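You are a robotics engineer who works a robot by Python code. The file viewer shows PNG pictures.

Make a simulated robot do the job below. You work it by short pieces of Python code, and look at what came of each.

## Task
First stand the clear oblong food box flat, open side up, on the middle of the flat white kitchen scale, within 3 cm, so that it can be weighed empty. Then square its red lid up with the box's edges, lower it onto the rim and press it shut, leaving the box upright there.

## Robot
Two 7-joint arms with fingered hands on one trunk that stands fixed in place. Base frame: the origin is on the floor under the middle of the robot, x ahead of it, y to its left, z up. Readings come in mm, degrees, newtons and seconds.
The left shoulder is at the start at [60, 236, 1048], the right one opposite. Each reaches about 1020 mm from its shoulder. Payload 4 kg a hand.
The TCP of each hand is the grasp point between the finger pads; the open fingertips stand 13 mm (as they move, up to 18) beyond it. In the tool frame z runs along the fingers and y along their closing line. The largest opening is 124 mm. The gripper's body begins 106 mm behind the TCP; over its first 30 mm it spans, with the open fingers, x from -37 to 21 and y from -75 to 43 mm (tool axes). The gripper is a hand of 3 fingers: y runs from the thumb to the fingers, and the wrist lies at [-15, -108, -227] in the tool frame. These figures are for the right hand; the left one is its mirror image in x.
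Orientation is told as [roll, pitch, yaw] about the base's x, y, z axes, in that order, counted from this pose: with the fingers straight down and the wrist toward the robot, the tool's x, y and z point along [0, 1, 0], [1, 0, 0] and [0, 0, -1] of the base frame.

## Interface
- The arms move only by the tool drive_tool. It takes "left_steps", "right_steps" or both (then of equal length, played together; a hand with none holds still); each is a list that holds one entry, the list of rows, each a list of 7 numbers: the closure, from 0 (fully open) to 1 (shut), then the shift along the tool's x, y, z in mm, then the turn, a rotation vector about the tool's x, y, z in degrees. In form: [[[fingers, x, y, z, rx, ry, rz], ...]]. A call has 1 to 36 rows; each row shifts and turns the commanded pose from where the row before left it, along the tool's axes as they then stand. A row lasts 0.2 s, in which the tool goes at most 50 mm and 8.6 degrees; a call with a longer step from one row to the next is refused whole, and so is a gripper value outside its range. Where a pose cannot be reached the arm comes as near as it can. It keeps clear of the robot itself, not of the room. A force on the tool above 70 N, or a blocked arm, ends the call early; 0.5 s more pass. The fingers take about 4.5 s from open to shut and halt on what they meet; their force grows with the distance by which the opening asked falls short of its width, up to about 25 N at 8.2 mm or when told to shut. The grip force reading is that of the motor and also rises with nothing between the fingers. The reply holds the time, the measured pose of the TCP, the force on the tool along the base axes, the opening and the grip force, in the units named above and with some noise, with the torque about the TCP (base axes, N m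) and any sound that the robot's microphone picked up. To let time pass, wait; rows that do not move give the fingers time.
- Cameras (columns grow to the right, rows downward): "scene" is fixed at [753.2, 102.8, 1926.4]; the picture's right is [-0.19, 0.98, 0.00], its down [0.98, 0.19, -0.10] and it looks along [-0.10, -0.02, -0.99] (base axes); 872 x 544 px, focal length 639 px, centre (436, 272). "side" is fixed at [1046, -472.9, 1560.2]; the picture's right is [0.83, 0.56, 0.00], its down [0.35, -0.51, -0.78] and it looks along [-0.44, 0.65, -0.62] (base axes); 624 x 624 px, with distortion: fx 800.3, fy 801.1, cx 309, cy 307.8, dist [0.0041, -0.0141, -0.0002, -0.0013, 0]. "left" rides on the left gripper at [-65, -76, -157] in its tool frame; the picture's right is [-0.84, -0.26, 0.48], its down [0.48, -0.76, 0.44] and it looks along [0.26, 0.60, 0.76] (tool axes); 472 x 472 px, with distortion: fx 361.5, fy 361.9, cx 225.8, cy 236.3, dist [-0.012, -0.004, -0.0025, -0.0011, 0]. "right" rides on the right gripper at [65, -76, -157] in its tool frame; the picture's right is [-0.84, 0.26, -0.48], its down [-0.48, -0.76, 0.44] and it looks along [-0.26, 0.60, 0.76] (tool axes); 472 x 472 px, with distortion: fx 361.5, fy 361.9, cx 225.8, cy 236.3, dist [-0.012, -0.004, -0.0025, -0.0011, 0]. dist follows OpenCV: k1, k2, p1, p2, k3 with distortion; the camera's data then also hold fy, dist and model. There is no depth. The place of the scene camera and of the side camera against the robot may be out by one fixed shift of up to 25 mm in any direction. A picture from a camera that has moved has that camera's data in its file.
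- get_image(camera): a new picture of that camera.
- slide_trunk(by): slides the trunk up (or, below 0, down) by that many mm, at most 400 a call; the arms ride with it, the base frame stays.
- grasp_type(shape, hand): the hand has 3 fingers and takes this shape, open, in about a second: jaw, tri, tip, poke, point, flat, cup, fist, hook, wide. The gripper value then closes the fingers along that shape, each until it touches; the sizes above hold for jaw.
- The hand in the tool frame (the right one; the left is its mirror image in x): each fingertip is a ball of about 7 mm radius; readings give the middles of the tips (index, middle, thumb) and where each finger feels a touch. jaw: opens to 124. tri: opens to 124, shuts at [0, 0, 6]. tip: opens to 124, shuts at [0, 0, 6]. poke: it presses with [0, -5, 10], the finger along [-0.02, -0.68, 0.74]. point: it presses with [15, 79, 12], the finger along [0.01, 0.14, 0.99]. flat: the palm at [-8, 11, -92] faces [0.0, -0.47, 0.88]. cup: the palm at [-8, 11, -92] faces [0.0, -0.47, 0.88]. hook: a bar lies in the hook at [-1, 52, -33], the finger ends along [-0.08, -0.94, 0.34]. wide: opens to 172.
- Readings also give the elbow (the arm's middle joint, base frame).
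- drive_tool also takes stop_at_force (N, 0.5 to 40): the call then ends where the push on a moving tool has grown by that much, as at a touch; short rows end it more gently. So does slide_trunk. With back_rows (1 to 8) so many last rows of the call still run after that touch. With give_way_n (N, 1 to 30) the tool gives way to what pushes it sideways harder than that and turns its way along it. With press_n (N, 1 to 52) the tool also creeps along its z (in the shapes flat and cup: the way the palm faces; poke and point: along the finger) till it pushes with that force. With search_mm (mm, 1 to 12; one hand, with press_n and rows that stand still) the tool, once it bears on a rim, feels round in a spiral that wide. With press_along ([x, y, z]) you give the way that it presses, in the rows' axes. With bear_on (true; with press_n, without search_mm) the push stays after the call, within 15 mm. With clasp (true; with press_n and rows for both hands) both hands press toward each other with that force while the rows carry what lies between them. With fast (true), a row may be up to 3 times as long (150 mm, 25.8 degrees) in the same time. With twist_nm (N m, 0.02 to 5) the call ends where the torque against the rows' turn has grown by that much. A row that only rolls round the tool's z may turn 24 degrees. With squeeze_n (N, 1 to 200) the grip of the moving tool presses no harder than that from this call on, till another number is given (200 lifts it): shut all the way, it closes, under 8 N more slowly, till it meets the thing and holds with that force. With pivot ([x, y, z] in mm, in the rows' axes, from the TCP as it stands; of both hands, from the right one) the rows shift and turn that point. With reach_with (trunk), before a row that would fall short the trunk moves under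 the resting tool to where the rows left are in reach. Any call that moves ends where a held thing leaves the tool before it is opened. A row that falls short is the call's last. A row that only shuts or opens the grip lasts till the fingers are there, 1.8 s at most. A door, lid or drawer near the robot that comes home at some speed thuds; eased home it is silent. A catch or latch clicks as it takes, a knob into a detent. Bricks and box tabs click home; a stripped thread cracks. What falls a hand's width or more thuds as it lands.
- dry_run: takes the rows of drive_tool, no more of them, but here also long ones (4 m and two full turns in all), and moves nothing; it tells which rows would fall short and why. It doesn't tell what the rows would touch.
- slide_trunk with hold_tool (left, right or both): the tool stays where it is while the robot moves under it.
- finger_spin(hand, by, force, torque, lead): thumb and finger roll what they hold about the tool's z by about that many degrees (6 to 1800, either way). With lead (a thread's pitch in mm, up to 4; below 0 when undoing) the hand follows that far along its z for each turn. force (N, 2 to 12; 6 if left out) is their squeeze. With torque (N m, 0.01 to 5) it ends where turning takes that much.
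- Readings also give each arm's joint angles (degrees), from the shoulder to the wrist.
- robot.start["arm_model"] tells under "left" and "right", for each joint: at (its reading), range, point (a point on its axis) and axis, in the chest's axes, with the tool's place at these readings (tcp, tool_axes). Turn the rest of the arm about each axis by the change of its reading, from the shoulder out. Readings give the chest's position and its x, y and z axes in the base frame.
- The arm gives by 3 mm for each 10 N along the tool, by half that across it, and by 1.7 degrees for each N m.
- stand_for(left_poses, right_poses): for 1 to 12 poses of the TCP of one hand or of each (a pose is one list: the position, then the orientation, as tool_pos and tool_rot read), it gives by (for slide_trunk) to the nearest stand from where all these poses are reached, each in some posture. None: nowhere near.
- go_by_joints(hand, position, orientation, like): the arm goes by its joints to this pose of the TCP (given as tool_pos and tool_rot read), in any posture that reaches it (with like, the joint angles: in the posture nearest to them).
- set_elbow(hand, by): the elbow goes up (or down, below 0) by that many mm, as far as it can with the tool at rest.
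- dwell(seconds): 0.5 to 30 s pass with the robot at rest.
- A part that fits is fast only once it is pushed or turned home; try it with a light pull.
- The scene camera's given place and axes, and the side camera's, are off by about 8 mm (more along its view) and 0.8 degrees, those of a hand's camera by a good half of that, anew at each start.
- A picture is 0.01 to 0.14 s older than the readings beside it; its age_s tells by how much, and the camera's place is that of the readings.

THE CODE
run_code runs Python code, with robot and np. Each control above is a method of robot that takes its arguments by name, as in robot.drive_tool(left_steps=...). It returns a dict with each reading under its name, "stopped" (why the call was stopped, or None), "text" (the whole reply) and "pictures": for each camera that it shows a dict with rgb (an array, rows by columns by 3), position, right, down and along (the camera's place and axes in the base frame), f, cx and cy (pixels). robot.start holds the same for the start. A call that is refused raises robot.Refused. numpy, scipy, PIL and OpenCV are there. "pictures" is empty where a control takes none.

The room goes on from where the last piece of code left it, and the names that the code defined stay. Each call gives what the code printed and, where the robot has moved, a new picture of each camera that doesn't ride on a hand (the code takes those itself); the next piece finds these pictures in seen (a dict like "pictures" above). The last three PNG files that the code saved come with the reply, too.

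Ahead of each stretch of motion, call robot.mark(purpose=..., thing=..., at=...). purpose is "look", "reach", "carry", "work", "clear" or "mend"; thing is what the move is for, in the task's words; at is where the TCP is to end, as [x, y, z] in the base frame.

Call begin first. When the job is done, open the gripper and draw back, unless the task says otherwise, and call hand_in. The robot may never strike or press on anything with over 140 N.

Request:
begin()

```text
The code runs in /workdir/runs/start0.
t: 0.0
left_tool_pos: [646.4, 360.1, 1124.8]
left_tool_rot: [0.1, 0.1, 0.0]
left_wrist_force: [0.6, -0.1, 0.4]
left_wrist_torque: [-0.01, 0.03, 0.0]
left_width: 123.7
left_grip_force: 0.0
left_shape: jaw
left_fingertips: [[-7.4, 69.2, 4.7], [8.7, 68.5, 5.3], [0.0, -69.6, 2.2]]
left_joint angles: [4.1, 9.9, 1.0, 94.1, -22.9, 38.8, 3.2]
left_elbow: [164.2, 376.0, 1407.3]
right_tool_pos: [634.8, -198.8, 1133.2]
right_tool_rot: [0.0, 0.1, 0.0]
right_wrist_force: [-0.3, 1.0, -0.6]
right_wrist_torque: [0.01, 0.01, -0.01]
right_width: 123.7
right_grip_force: 0.0
right_shape: jaw
right_fingertips: [[7.7, 69.5, 4.3], [-9.5, 69.2, 4.4], [-0.1, -69.4, 2.3]]
right_joint angles: [-10.2, 12.1, 5.9, 98.7, -40.9, 42.9, 33.0]
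right_elbow: [180.1, -341.6, 1412.6]
trunk travel left (down, up): [-411.0, 179.0]
chest position: [2.1, -0.2, 1047.8]
chest axes: [[1.0, 0.0, -0.0018], [0.0, 1.0, -0.0003], [0.0018, 0.0003, 1.0]]
at 0 s; pictures: scene, side
```

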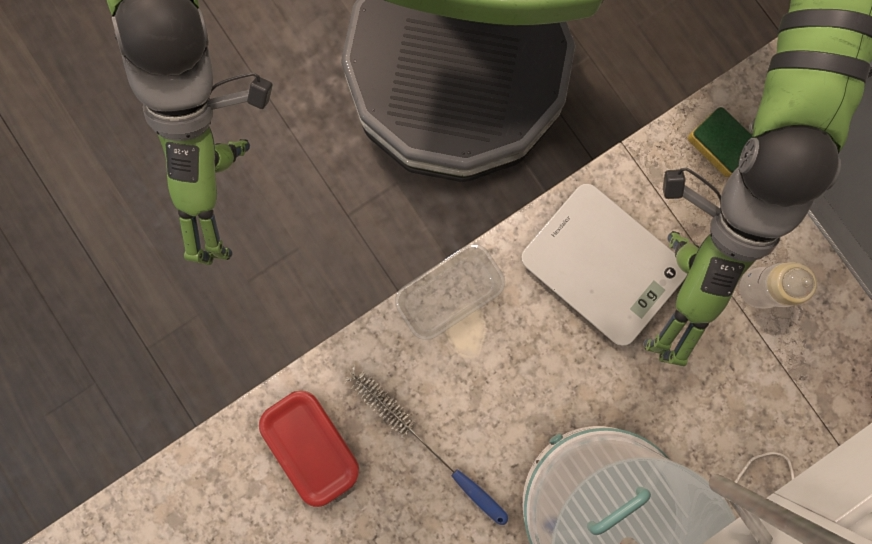

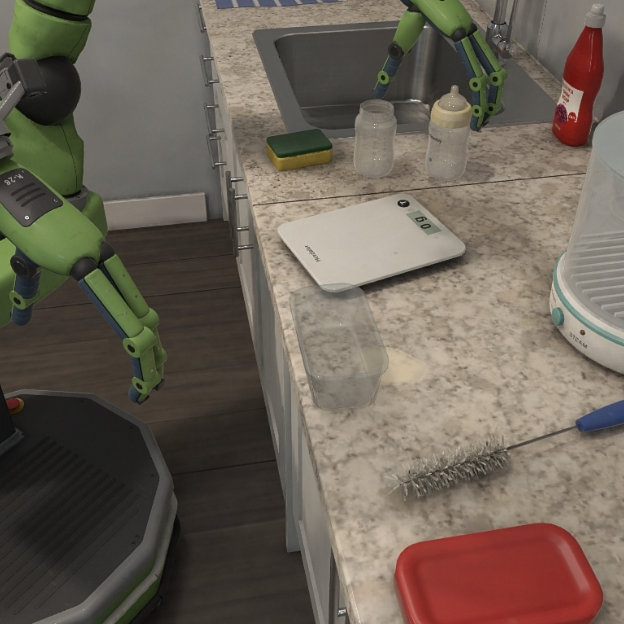

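```python
import numpy as np, cv2, json
from PIL import Image
print(robot.start.keys())
print(robot.start['arm_model'])
P={}
for c in ['scene','side','left','right']:
    r=robot.get_image(camera=c)
    P[c]=r['pictures'][c]
    print(c,{k:v for k,v in P[c].items() if k!='rgb'})
    Image.fromarray(P[c]['rgb']).save(f'{c}0.png')
def crop(p,box,s,name):
    im=Image.fromarray(p['rgb'] if isinstance(p,dict) else p).crop(box)
    im=im.resize((im.width*s,im.height*s),Image.BICUBIC); im.save(name)
crop(P['scene'],(380,225,530,365),7,'a.png')
crop(P['side'],(270,265,420,425),6,'b.png')
```

```text
dict_keys(['stopped', 'text', 't', 'left_tool_pos', 'left_tool_rot', 'left_wrist_force', 'left_wrist_torque', 'left_width', 'left_grip_force', 'left_shape', 'left_fingertips', 'left_joint angles', 'left_elbow', 'right_tool_pos', 'right_tool_rot', 'right_wrist_force', 'right_wrist_torque', 'right_width', 'right_grip_force', 'right_shape', 'right_fingertips', 'right_joint angles', 'right_elbow', 'trunk travel left (down, up)', 'chest position', 'chest axes', 'pictures', 'arm_model'])
{'left': {'at': [4.08, 9.89, 1.04, 94.09, -22.86, 38.85, 3.21], 'range': [[-129.0, 129.0], [-84.0, 118.0], [-147.0, 147.0], [2.0, 147.0], [-164.0, 164.0], [-115.0, 115.0], [-172.0, 172.0]], 'point': [[58.4, 176.3, -161.2], [58.2, 235.3, 0.5], [78.4, 276.9, 110.4], [164.3, 373.7, 359.9], [288.9, 383.1, 366.7], [533.8, 374.3, 305.4], [576.1, 374.3, 249.6]], 'axis': [[-0.0017, 0.3426, 0.9395], [-0.0705, 0.9371, -0.3419], [-0.1698, -0.349, -0.9216], [-0.0526, 0.9371, -0.3452], [-0.9695, 0.035, 0.2427], [0.0446, 0.9984, 0.0342], [-0.6038, -0.0003, 0.7972]], 'slides': [False, False, False, False, False, False, False], 'tcp': [641.9, 359.3, 78.9], 'tool_axes': [[0.0, 1.0, 0.0004], [1.0, 0.0, 0.0025], [0.0025, 0.0004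, -1.0]]}, 'right': {'at': [-10.18, 12.07, 5.95, 98.68, -40.86, 42.89, 32.96], 'range': [[-129.0, 129.0], [-84.0, 118.0], [-147.0, 147.0], [2.0, 147.0], [-164.0, 164.0], [-115.0, 115.0], [-172.0, 172.0]], 'point': [[58.4, -176.8, -161.3], [58.2, -235.9, 0.3], [82.5, -271.8, 111.4], [176.2, -342.6, 366.8], [296.4, -308.3, 373.9], [523.1, -214.8, 313.5], [565.4, -214.8, 257.7]], 'axis': [[0.0017, 0.3432, -0.9393], [-0.1774, 0.9245, 0.3374], [0.2042, -0.3008, 0.9316], [-0.2762, 0.8952, 0.3497], [0.8976, 0.3703, -0.2391], [-0.4337, 0.8392, -0.3282], [0.6038, 0.0003, -0.7971]], 'slides': [False, False, False, False, False, False, False], 'tcp': [631.3, -199.6, 87.1], 'tool_axes': [[0.0, 1.0, 0.0003], [1.0, 0.0, 0.0025], [0.0025, 0.0004, -1.0]]}}
scene {'position': array([ 753.2,  102.8, 1926.4]), 'right': array([-0.1928,  0.9812,  0.    ]), 'down': array([ 0.9762,  0.1919, -0.1009]), 'along': array([-0.099 , -0.0195, -0.9949]), 'f': 639.4, 'cx': 436.0, 'cy': 272.0, 'age_s': 0.093}
side {'position': array([1046. , -472.9, 1560.2]), 'right': array([0.8279, 0.5609, 0.    ]), 'down': array([ 0.3481, -0.5138, -0.7841]), 'along': array([-0.4398,  0.6492, -0.6206]), 'f': 800.3, 'cx': 309.0, 'cy': 307.8, 'fy': 801.1, 'dist': array([ 0.0041, -0.0141, -0.0002, -0.0013,  0.    ]), 'model': 'radial', 'age_s': 0.078}
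left {'position': array([ 569.8,  294.3, 1281.4]), 'right': array([-0.2577, -0.8374, -0.4821]), 'down': array([-0.7605,  0.4835, -0.4333]), 'along': array([ 0.596 ,  0.255 , -0.7615]), 'f': 361.5, 'cx': 225.8, 'cy': 236.3, 'fy': 361.9, 'dist': array([-0.012 , -0.004 , -0.0025, -0.0011,  0.    ]), 'model': 'radial', 'age_s': 0.037}
right {'position': array([ 558.5, -133.7, 1291. ]), 'right': array([ 0.2548, -0.8384,  0.4819]), 'down': array([-0.7615, -0.4812, -0.4343]), 'along': array([ 0.596 , -0.2563, -0.761 ]), 'f': 361.5, 'cx': 225.8, 'cy': 236.3, 'fy': 361.9, 'dist': array([-0.012 , -0.004 , -0.0025, -0.0011,  0.    ]), 'model': 'radial', 'age_s': 0.054}
at 0 s; pictures: right0.png, a.png, b.png
```

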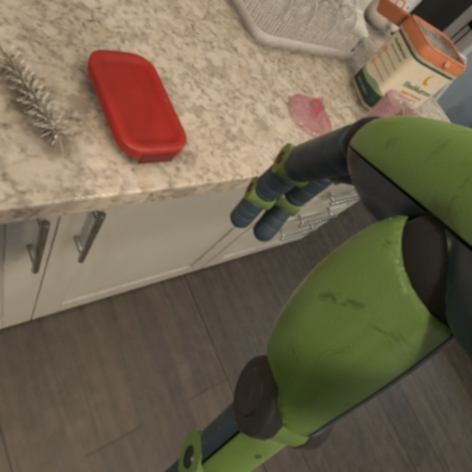

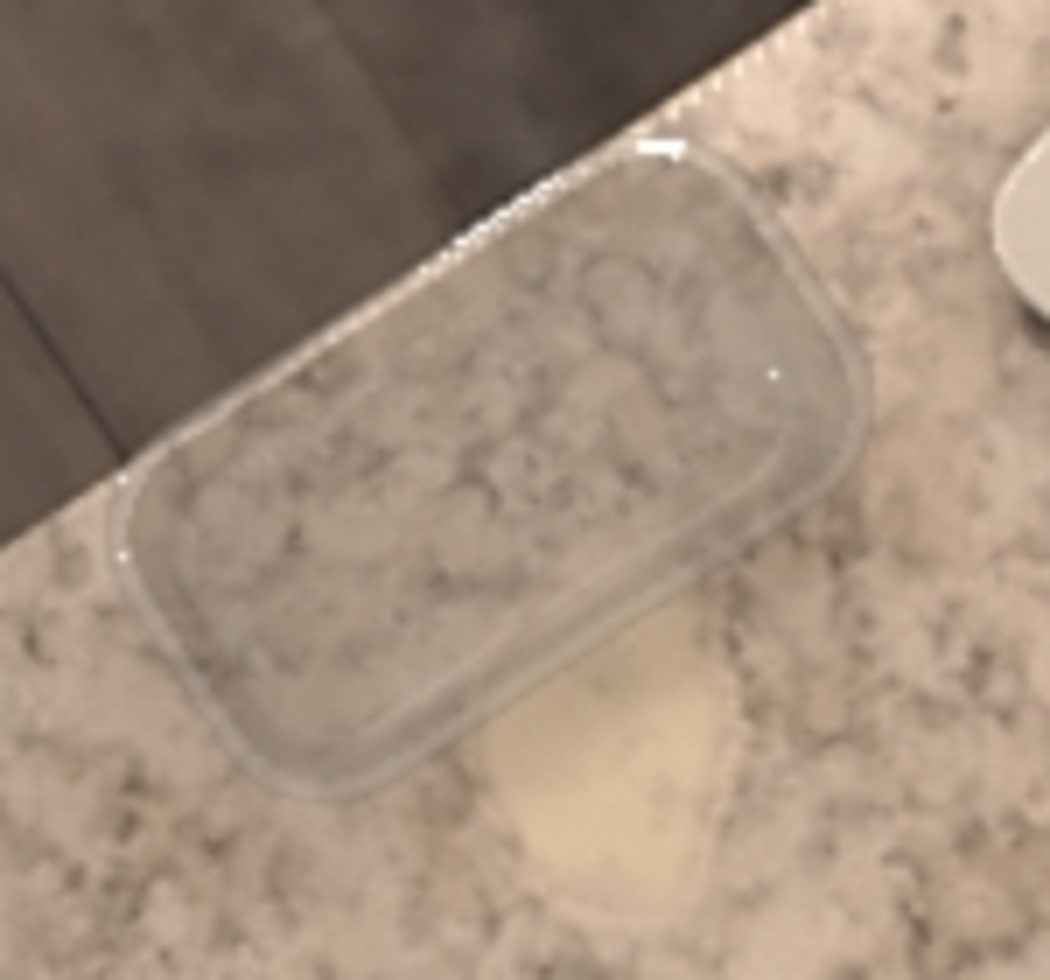

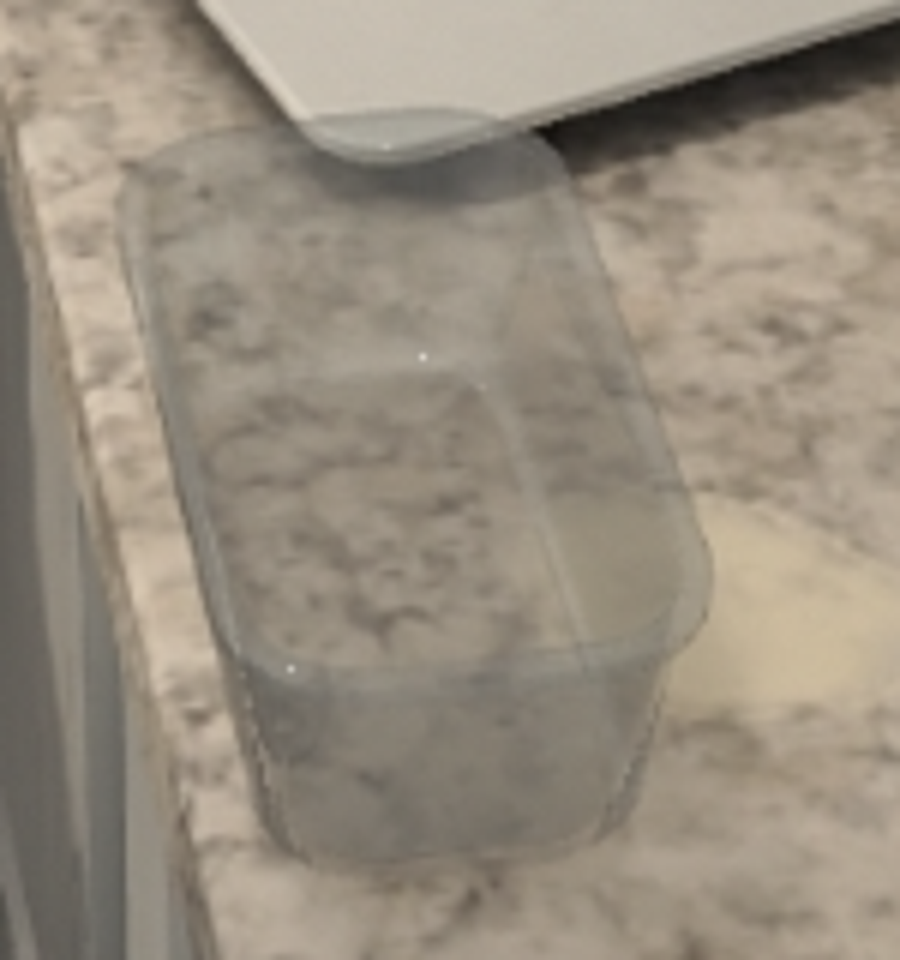

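```python
crop(P['left'],(0,0,472,472),2,'c.png')
crop(P['scene'],(245,380,375,515),7,'a.png')
crop(P['right'],(70,35,205,180),7,'b.png')
```

```text
at 0 s; pictures: c.png, a.png, b.png
```

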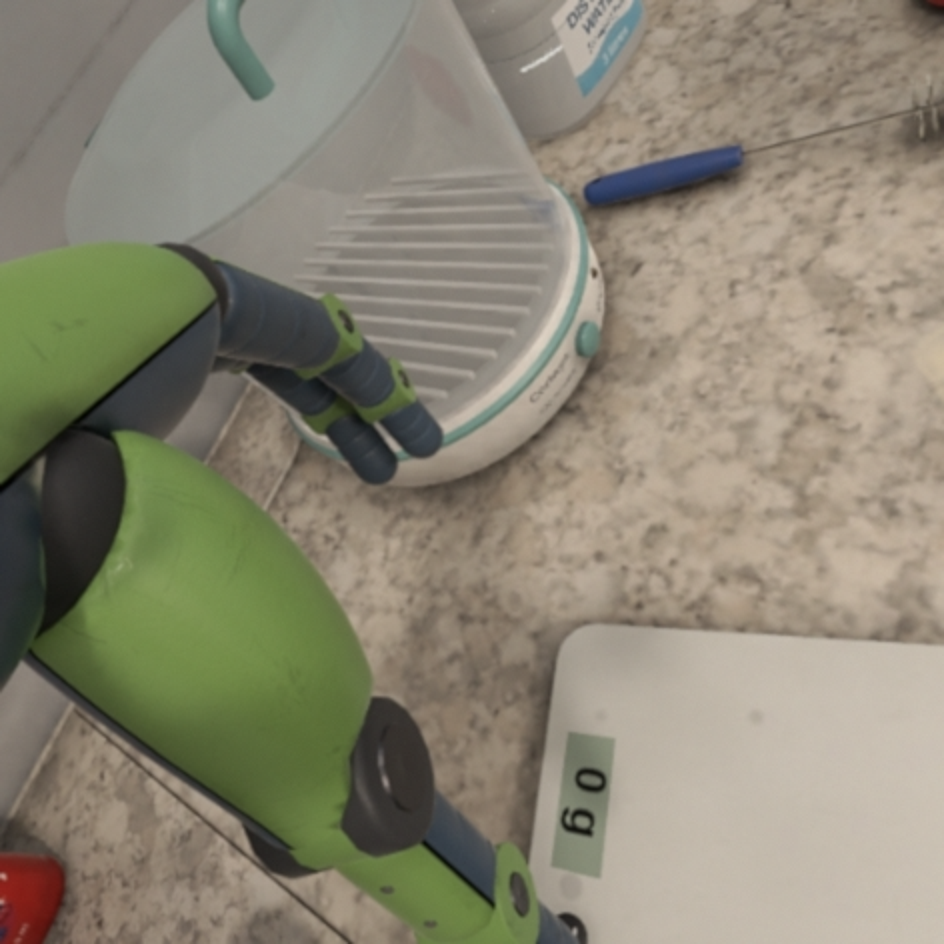

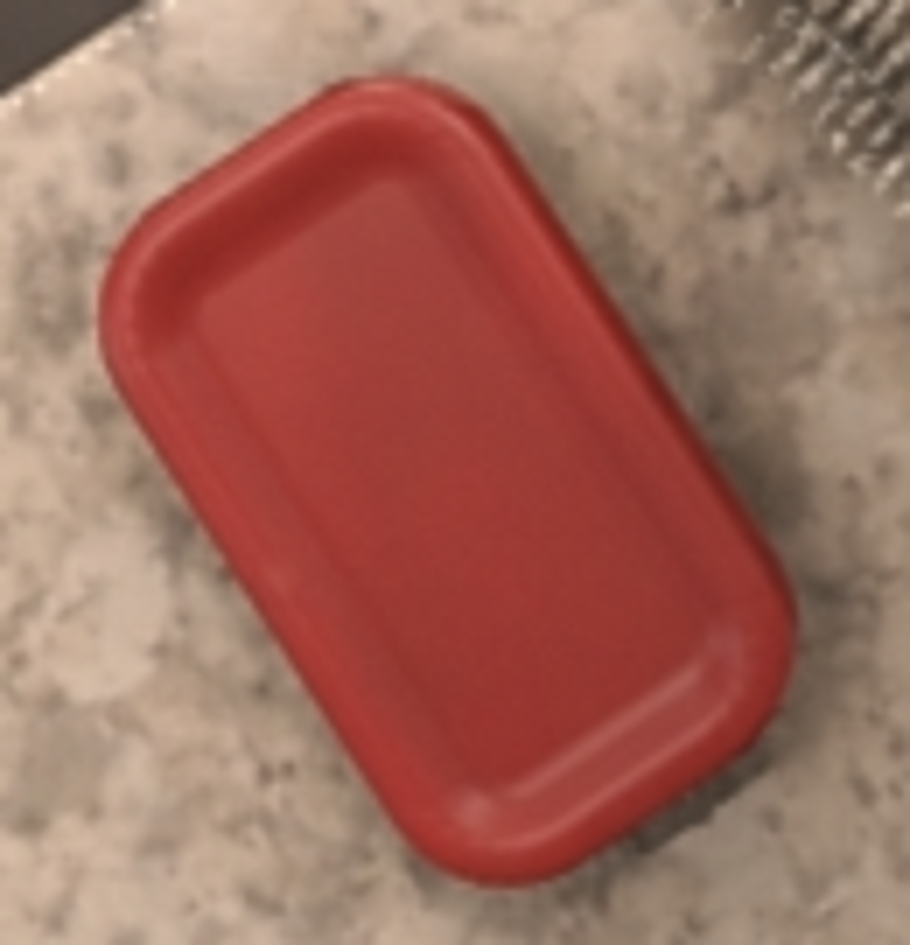

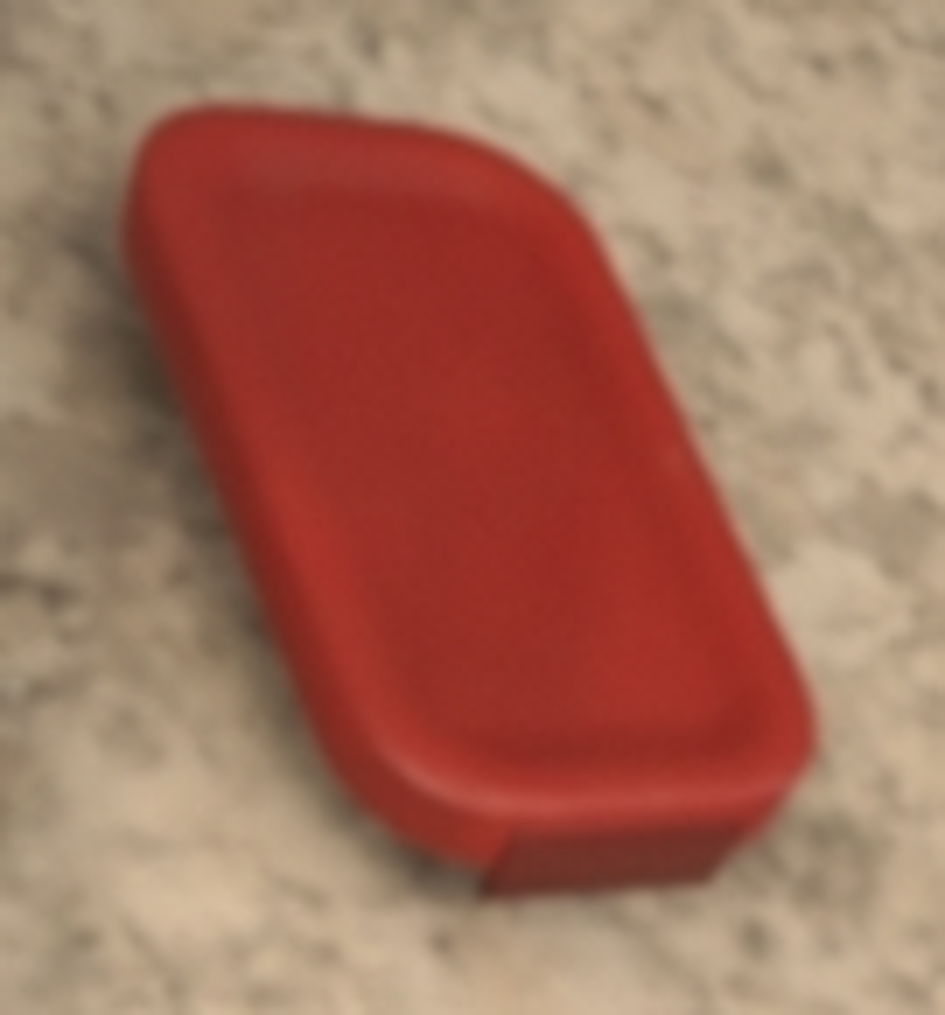

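```python
from scipy.spatial.transform import Rotation as Rot
from scipy.optimize import least_squares
def Rc(p): 
    R=np.array([p['right'],p['down'],p['along']]).T
    u,s,vt=np.linalg.svd(R); return u@vt
def Km(p): return np.array([[p['f'],0,p['cx']],[0,p.get('fy',p['f']),p['cy']],[0,0,1.]])
def Dm(p): return np.array(p.get('dist',np.zeros(5)),float)
def proj(p,X):
    X=np.atleast_2d(np.array(X,float)); c=(X-p['position'])@Rc(p)
    x=c[:,0]/c[:,2]; y=c[:,1]/c[:,2]; k1,k2,p1,p2,k3=Dm(p); r2=x*x+y*y
    rad=1+k1*r2+k2*r2*r2+k3*r2**3
    xd=x*rad+2*p1*x*y+p2*(r2+2*x*x); yd=y*rad+p1*(r2+2*y*y)+2*p2*x*y
    K=Km(p); return np.stack([K[0,0]*xd+K[0,2],K[1,1]*yd+K[1,2]],1)
def ray(p,uv):
    uv=np.array(uv,float).reshape(-1,1,2)
    n=cv2.undistortPoints(uv,Km(p),Dm(p)).reshape(-1,2)
    d=np.c_[n,np.ones(len(n))]@Rc(p).T
    return d/np.linalg.norm(d,axis=1,keepdims=True)
def onz(p,uv,z):
    d=ray(p,uv); t=(z-p['position'][2])/d[:,2]; return p['position']+d*t[:,None]
def tri(obs):
    A=np.zeros((3,3));b=np.zeros(3)
    for p,uv in obs:
        d=ray(p,uv)[0]; M=np.eye(3)-np.outer(d,d); A+=M; b+=M@p['position']
    X=np.linalg.solve(A,b)
    return X,[np.round(proj(p,X)[0]-uv,1) for p,uv in obs]
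print('button',tri([(P['scene'],(670,272)),(P['side'],(403,203))]))
print('brush handle',tri([(P['scene'],(455,473)),(P['side'],(578,426)),(P['left'],(371,77))]))
def ortho(p,z,x0=350,x1=1150,y0=-450,y1=650,res=1.0):
    xs=np.arange(x0,x1,res); ys=np.arange(y0,y1,res)
    X,Y=np.meshgrid(xs,ys,indexing='ij')
    pts=np.c_[X.ravel(),Y.ravel(),np.full(X.size,z)]
    uv=proj(p,pts)
    c=(pts-p['position'])@Rc(p); bad=(c[:,2]<10)|(np.hypot(c[:,0],c[:,1])>1.2*c[:,2])
    uv[bad]=-10
    return cv2.remap(p['rgb'],uv[:,0].reshape(X.shape).astype('f4'),uv[:,1].reshape(X.shape).astype('f4'),cv2.INTER_CUBIC)
# average several pictures to reduce grain
def avgimg(c,n=6):
    ps=[robot.get_image(camera=c)['pictures'][c] for _ in range(n)]
    p=dict(ps[-1]); p['rgb']=np.clip(np.mean([q['rgb'].astype(float) for q in ps],0)+0.5,0,255).astype('u1')
    for k in ['position','right','down','along']: p[k]=np.mean([q[k] for q in ps],0)
    return p
for c in P: P[c]=avgimg(c)
z=tri([(P['scene'],(455,473)),(P['side'],(578,426)),(P['left'],(371,77))])[0][2]-8
O={c:ortho(P[c],z) for c in P}
Image.fromarray(np.vstack([np.hstack([O['scene'],O['side']]),np.hstack([O['left'],O['right']])])).save('a.png')
```

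```text
button (array([591.45736339, 435.06499795, 957.88409477]), [array([0.7, 2.4]), array([-2.6, -0.2])])
brush handle (array([948.52491197, 166.64754745, 937.42521522]), [array([-2.4, -0.1]), array([-5.9,  1. ]), array([-6.7, -0.1])])
at 0 s; pictures: none, as the robot has not moved
```

View /workdir/runs/start0/a.png

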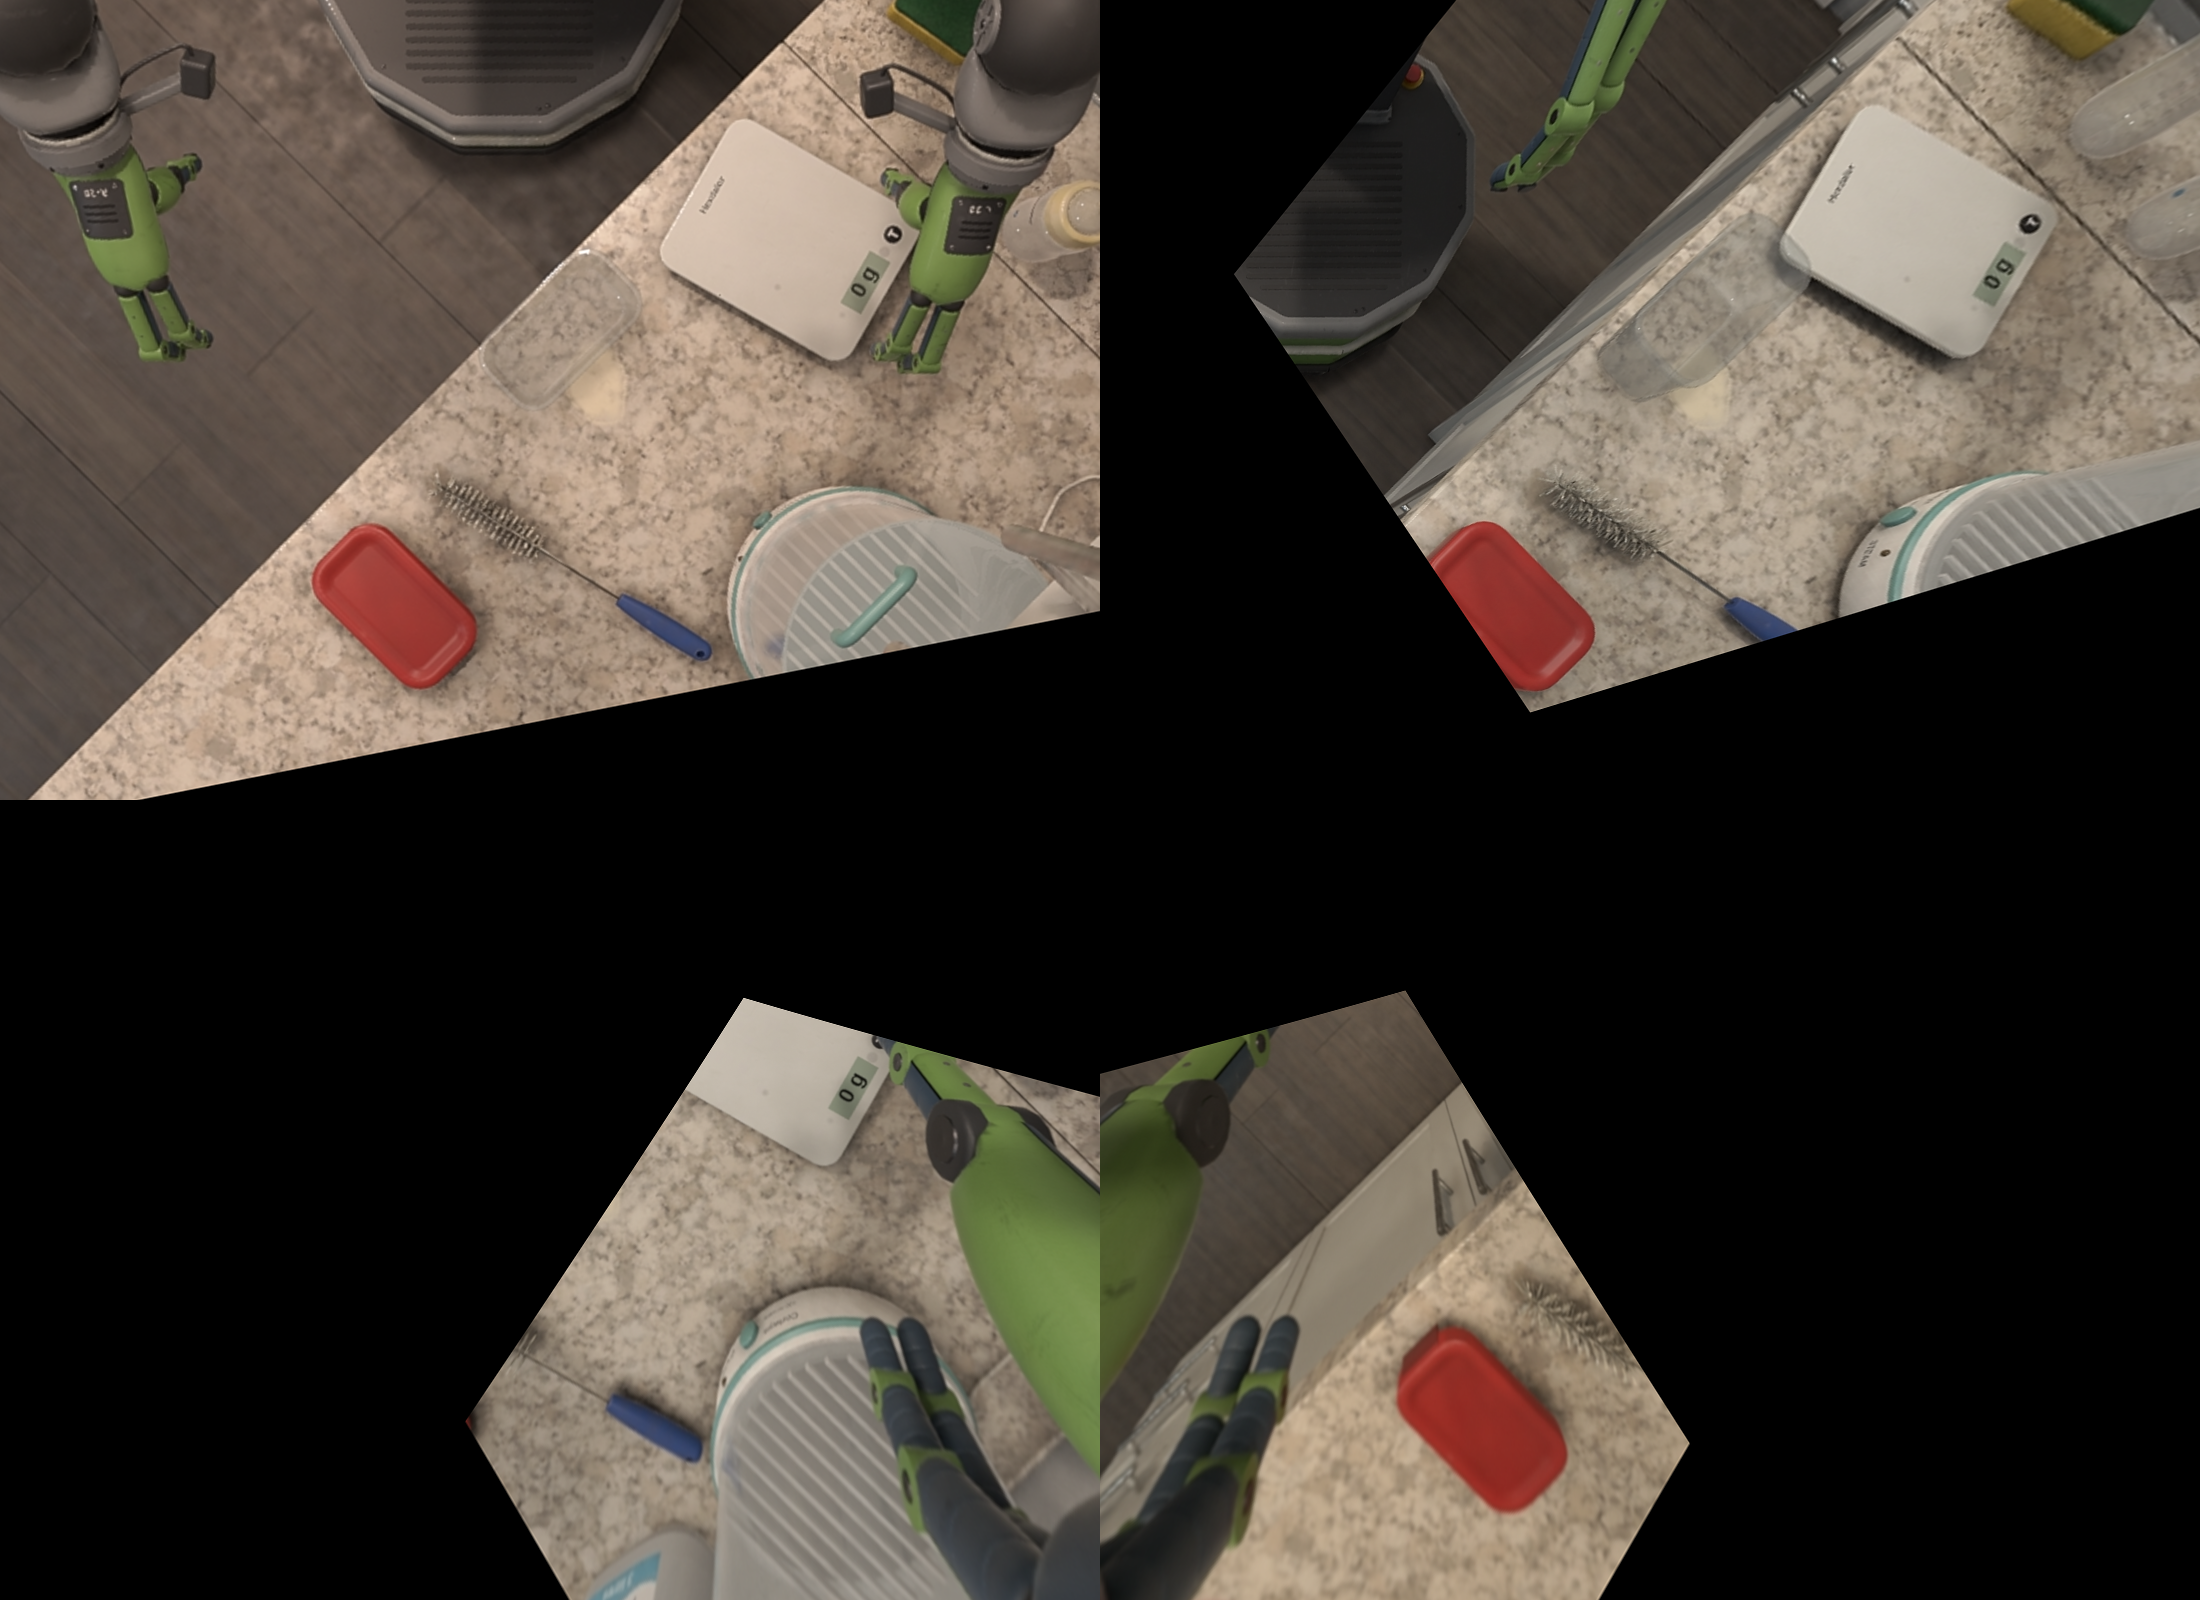

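```python
R0=np.array([[0,1,0],[1,0,0],[0,0,-1.]]).T
def Rtool(rpy): return Rot.from_euler('xyz',rpy,degrees=True).as_matrix()@R0
def rpy_of(R): return Rot.from_matrix(R@R0.T).as_euler('xyz',degrees=True)
S0=robot.get_image(camera='scene')
print(S0['text'])
def tips(S,h): return np.array(S[h+'_tool_pos'])+np.array(S[h+'_fingertips'])@Rtool(S[h+'_tool_rot']).T
from PIL import ImageDraw
def zoom(p,c,half,s,pts=None,rad=None):
    x0=int(c[0]-half);y0=int(c[1]-half)
    im=Image.fromarray(p['rgb']).crop((x0,y0,x0+2*half,y0+2*half)).resize((2*half*s,2*half*s),Image.BICUBIC)
    d=ImageDraw.Draw(im)
    if pts is not None:
        for i,q in enumerate(pts):
            u=(q[0]+.5-x0)*s;v=(q[1]+.5-y0)*s; r=(rad[i] if rad is not None else .3)*s
            d.ellipse((u-r,v-r,u+r,v+r),outline=(255,0,0))
    d.text((2,2),f'{x0},{y0} x{s}',fill=(255,255,0))
    return np.array(im)
S=robot.start
T=[]
def tipzoom(p,X,idx,half,s):
    uv=proj(p,X); rad=7*p['f']/((X-p['position'])@p['along'])
    return zoom(p,uv[idx].mean(0),half,s,uv,rad)
for c in ['scene','side']:
    row=[]
    for h in ['left','right']:
        X=tips(S,h)
        row+= [tipzoom(P[c],X,[0,1],25,9),tipzoom(P[c],X,[2],25,9)]
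        print(c,h,proj(P[c],X).round(1).tolist())
    T.append(np.hstack(row))
Image.fromarray(np.vstack(T)).save('t.png')
Image.fromarray(np.hstack([tipzoom(P[h],tips(S,h),[0,1],45,9) for h in ['left','right']])).save('u.png')
for h in ['left','right']: print(h,proj(P[h],tips(S,h)))
```

```text
taken
scene left [[637.5, 345.9], [650.1, 347.8], [661.6, 239.1]]
scene right [[214.2, 253.2], [201.0, 250.4], [232.4, 145.8]]
side left [[467.8, 145.0], [473.0, 140.2], [370.8, 112.5]]
side right [[142.6, 407.2], [126.0, 421.1], [10.4, 342.6]]
left [[211.87245444 215.85953695]
 [191.53967758 229.77561157]
 [275.05963649 476.55184232]]
right [[237.19892875 215.4758393 ]
 [259.50497303 229.3541451 ]
 [173.67822168 476.23806447]]
at 0 s; pictures: t.png, u.png
```

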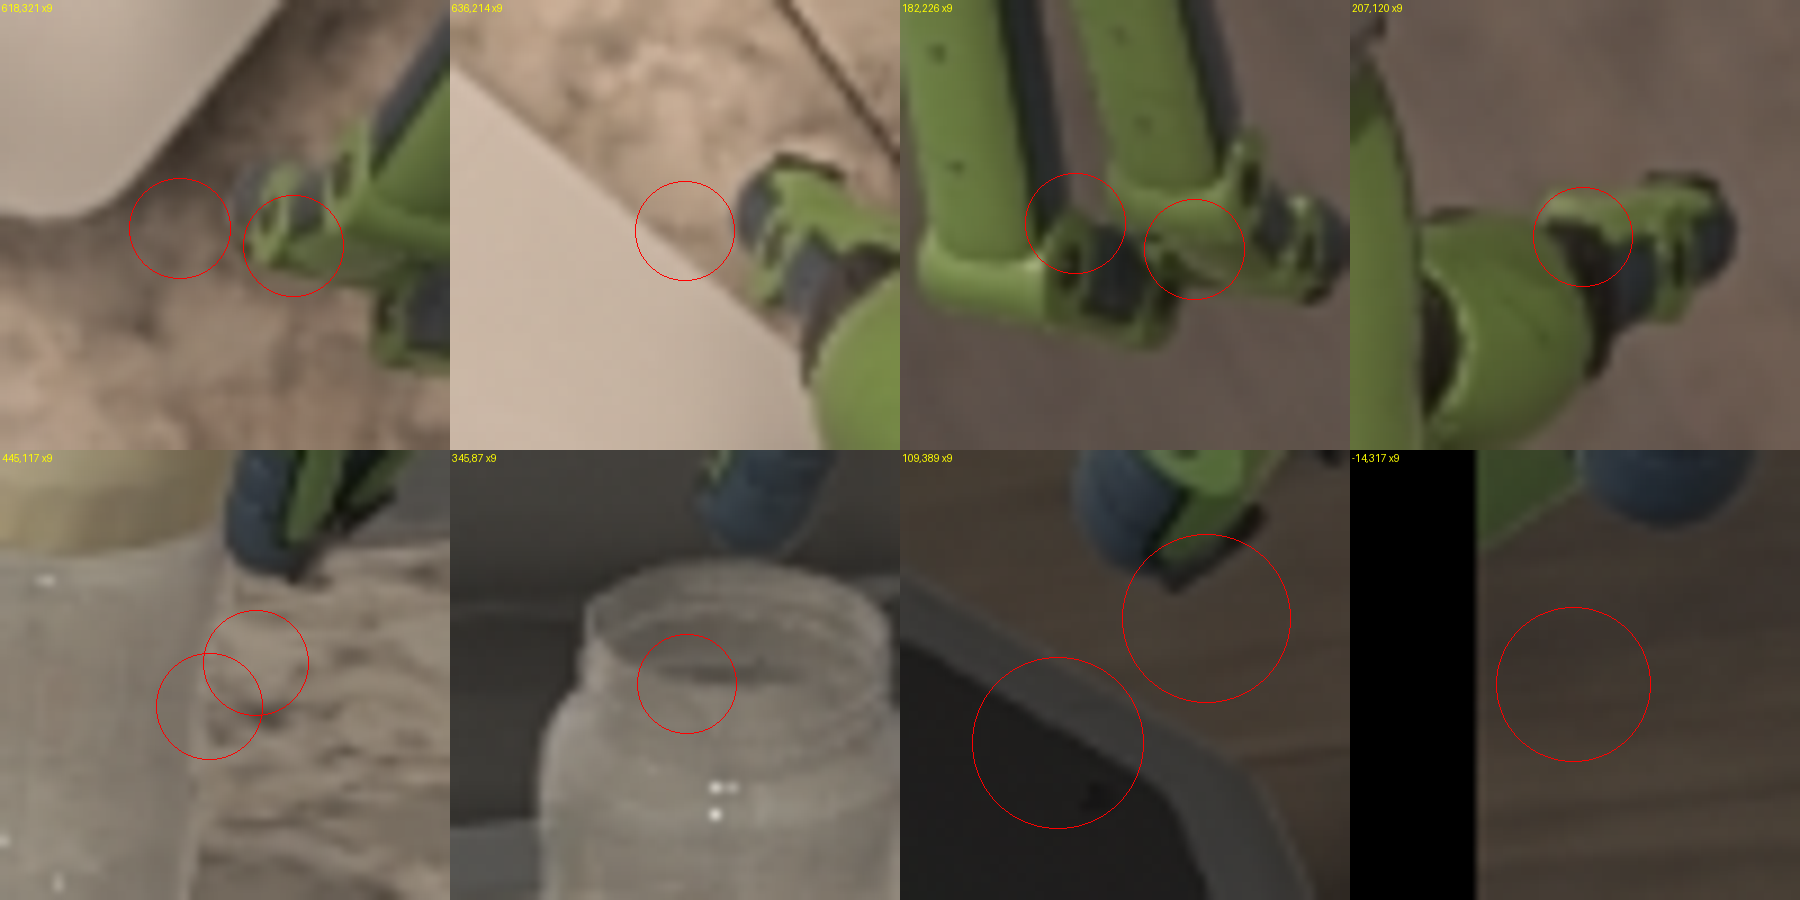

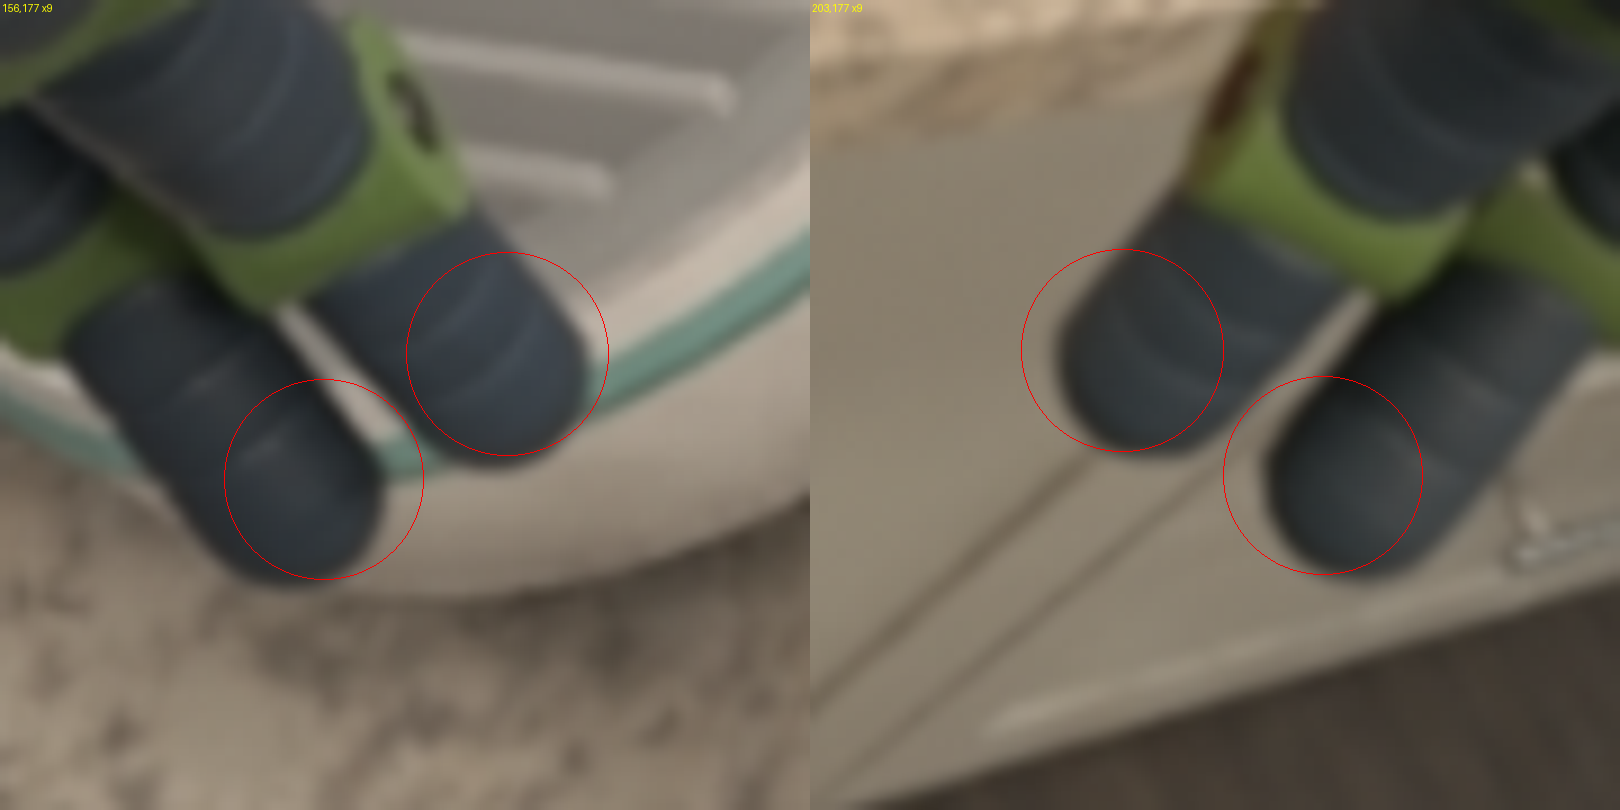

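```python
def hp(img,s1=1.5,s2=10):
    g=cv2.cvtColor(img,cv2.COLOR_RGB2GRAY).astype('f4')
    return cv2.GaussianBlur(g,(0,0),s1)-cv2.GaussianBlur(g,(0,0),s2)
def counter_mask():
    m=np.zeros((800,1100),'u1')
    cv2.fillPoly(m,[np.array([(850,10),(60,790),(700,670),(700,520),(820,470),(1000,500),(1090,450),(1090,300),(960,390),(860,390),(640,270),(730,100),(850,140)])],1)
    for poly in [[(470,350),(590,235),(720,200),(730,270),(640,430),(530,420)],[(300,580),(370,510),(490,630),(420,705)],[(420,480),(450,455),(730,650),(700,680)],[(640,260),(740,100),(940,210),(850,380)]]:
        cv2.fillPoly(m,[np.array(poly)],0)
    return m
CM=counter_mask()
def matches(pa,pb,z,srch=30,hw=20,step=22,thr=0.7,mask=CM):
    A=ortho(pa,z);B=ortho(pb,z); a=hp(A);b=hp(B)
    va=cv2.erode((A.sum(2)>0).astype('u1'),np.ones((21,21)));vb=cv2.erode((B.sum(2)>0).astype('u1'),np.ones((21,21)))
    out=[]
    for i in range(hw+srch,800-hw-srch,step):
        for j in range(hw+srch,1100-hw-srch,step):
            if (mask*va)[i-hw:i+hw+1,j-hw:j+hw+1].min()==0: continue
            r=cv2.matchTemplate(b[i-hw-srch:i+hw+srch+1,j-hw-srch:j+hw+srch+1],a[i-hw:i+hw+1,j-hw:j+hw+1],cv2.TM_CCOEFF_NORMED)
            k,l=np.unravel_index(r.argmax(),r.shape)
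            if r[k,l]<thr or k in(0,2*srch) or l in (0,2*srch): continue
            dk=.5*(r[k-1,l]-r[k+1,l])/(r[k-1,l]-2*r[k,l]+r[k+1,l]); dl=.5*(r[k,l-1]-r[k,l+1])/(r[k,l-1]-2*r[k,l]+r[k,l+1])
            ii=i+k-srch; jj=j+l-srch
            if vb[ii-hw:ii+hw+1,jj-hw:jj+hw+1].min()==0: continue
            out.append(np.r_[proj(pa,[350+i,-450+j,z])[0],proj(pb,[350+ii+dk,-450+jj+dl,z])[0],r[k,l]])
    return np.array(out)
M={c:matches(P['scene'],P[c],z) for c in ['side','left','right']}
print({c:len(M[c]) for c in M})
TL=tips(S,'left');TR=tips(S,'right')
tipobs=[('scene',TL[0],(648.3,343.1)),('scene',TL[2],(673.3,236.6)),('scene',TR[0],(226.5,252.9)),('scene',TR[2],(243.8,145.4)),
('side',TL[0],(475.1,124.8)),('side',TL[2],(377.8,92.3)),('side',TR[1],(136.9,393.5)),('side',TR[2],(20.5,316.3)),
('left',TL[0],(209.6,217.6)),('left',TL[1],(187.7,230.9)),('right',TR[0],(241.2,216.5)),('right',TR[1],(263.8,230.4))]
def corr(p,d):
    q=dict(p); R=Rc(p); q['position']=p['position']+R@d[:3]; R2=R@Rot.from_rotvec(d[3:6],degrees=True).as_matrix()
    q['right'],q['down'],q['along']=R2.T; return q
names=['scene','side','left','right']
def res(x):
    C={c:corr(P[c],x[6*i:6*i+6]) for i,c in enumerate(names)}; zc=x[24]; sh=x[25:28]
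    r=[]
    for c in M:
        X=onz(C['scene'],M[c][:,:2],zc); r.append((proj(C[c],X)-M[c][:,2:4]).ravel()/0.4)
    for c,X,uv in tipobs: r.append((proj(C[c],X)[0]-uv)/1.0)
    for i,c in enumerate(names):
        d=x[6*i:6*i+6]
        if i<2: r+= [(d[:3]-Rc(P[c]).T@sh)/[5,5,9],d[3:]/0.5]
        else: r+=[d[:3]/3,d[3:]/0.3]
    r.append(sh/15)
    return np.concatenate(r)
x0=np.zeros(28);x0[24]=z
sol=least_squares(res,x0,loss='soft_l1');x=sol.x
print(x[:24].reshape(4,6).round(2),x[24:]); r=res(x);print(np.median(abs(r)),np.abs(r).max(), r[-51:].round(1))
print(np.sqrt(np.diag(np.linalg.inv(sol.jac.T@sol.jac))).round(2))
CAL={c:x[6*i:6*i+6] for i,c in enumerate(names)}; ZC=x[24]
C={c:corr(P[c],CAL[c]) for c in names}
print('button',tri([(C['scene'],(670,272)),(C['side'],(403,203))]))
```

```text
{'side': 88, 'left': 65, 'right': 39}
[[-10.27  -2.72  -2.05  -0.34  -0.28   0.18]
 [ -6.61  12.35  -2.16  -0.72  -0.1   -0.19]
 [  0.99  -0.43   1.77   0.17   0.17   0.09]
 [ -2.01  -2.     6.98  -0.34  -0.02  -0.47]] [ 9.10789448e+02 -4.25416673e-01 -1.08178272e+01 -4.98112705e+00]
0.15494360151564024 3.4004699712036768 [ 0.4  0.3 -0.7  0.1 -0.3 -0.6 -0.1 -0.3  0.3  0.2  0.3  0.4  0.1 -0.3
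  0.5  0.2 -0.5 -0.1  0.9  0.6 -0.  -0.4  0.2  0.2  0.1 -0.1 -0.8 -0.7
 -0.6  0.4 -0.   0.6  0.2 -1.4 -0.2 -0.4  0.3 -0.1  0.6  0.6  0.6  0.3
 -0.7 -0.7  2.3 -1.1 -0.1 -1.6 -0.  -0.7 -0.3]
[2.51 3.09 1.22 0.19 0.15 0.08 1.39 0.95 1.55 0.06 0.09 0.07 0.76 0.57
 0.77 0.09 0.12 0.07 0.7  0.73 1.   0.13 0.11 0.07 0.7  4.07 4.35 5.96]
button (array([590.80459024, 429.13608427, 929.56804904]), [array([0. , 0.1]), array([-0.1, -0. ])])
at 0 s; pictures: none, as the robot has not moved
```

```python
def rrect(cx,cy,yaw,L,W,r,z,n=12):
    pts=[]
    for k,(sx,sy) in enumerate([(1,1),(-1,1),(-1,-1),(1,-1)]):
        for a in np.linspace(k*90,k*90+90,n):
            pts.append((sx*(L/2-r)+r*np.cos(np.radians(a)),sy*(W/2-r)+r*np.sin(np.radians(a))))
    pts=np.array(pts); c,s=np.cos(np.radians(yaw)),np.sin(np.radians(yaw))
    return np.c_[cx+pts[:,0]*c-pts[:,1]*s,cy+pts[:,0]*s+pts[:,1]*c,np.full(len(pts),z)]
def sdf(X,cx,cy,yaw,L,W,r):
    c,s=np.cos(np.radians(yaw)),np.sin(np.radians(yaw)); dx=X[:,0]-cx;dy=X[:,1]-cy
    q=np.c_[abs(dx*c+dy*s)-(L/2-r),abs(-dx*s+dy*c)-(W/2-r)]
    return np.linalg.norm(np.maximum(q,0),axis=1)+np.minimum(q.max(1),0)-r
def unz(pts,x0,y0,s): return np.array(pts,float)/s+[x0-.5,y0-.5]
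bs=unz([(660,138),(715,155),(770,215),(830,300),(868,365),(872,415),(840,480),(760,540),(620,635),(480,727),(390,783),(320,803),(255,780),(200,715),(150,640),(112,565),(112,505),(150,450),(300,348),(450,245),(580,163)],380,225,7)
bd=unz([(118,205),(135,165),(200,133),(300,119),(430,107),(500,116),(555,150),(590,220),(640,360),(690,495),(713,570),(700,630),(130,290),(170,450),(210,600)],270,265,6)
f=lambda v: np.r_[sdf(onz(C['scene'],bs,v[6]),*v[:6]),sdf(onz(C['side'],bd,v[6]),*v[:6])]
s=least_squares(f,[680,100,-45,160,90,20,970]);BOX=s.x;print('box',BOX.round(1),f(s.x).round(1))
def overlay(p,polys,box,s,cols=[(255,0,0),(0,255,0),(0,128,255),(255,255,0)]):
    im=Image.fromarray(p['rgb']).crop(box); im=im.resize((im.width*s,im.height*s),Image.BICUBIC); d=ImageDraw.Draw(im)
    for i,X in enumerate(polys):
        uv=(proj(p,X)+.5-box[:2])*s; d.line([tuple(q) for q in np.vstack([uv,uv[:1]])],fill=cols[i%len(cols)])
    return im
b=BOX
overlay(C['side'],[rrect(*b),rrect(b[0],b[1],b[2],b[3]-20,b[4]-20,b[5]-8,ZC)],(270,265,420,425),6).save('a.png')
Image.fromarray(np.hstack([ortho(C[c],929.5,440,740,180,480,1/3) for c in ['scene','side']])).save('b.png')
crop(P['side'],(380,505,624,624),6,'c.png')
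```

```text
box [688.7  95.5 -45.6 161.9  89.7  26.3 971.1] [-0.7 -0.7 -0.6 -0.1  0.1 -0.  -0.5 -0.1  0.3  0.1 -0.5 -0.3 -0.5 -0.1
  0.1 -0.4 -0.2 -1.1 -0.9 -0.1 -0.7  0.   0.8  0.2  0.6  0.2  0.4 -0.
  0.4 -0.1 -0.3 -0.4  1.9  1.2  1.3  0.9]
at 0 s; pictures: a.png, b.png, c.png
```

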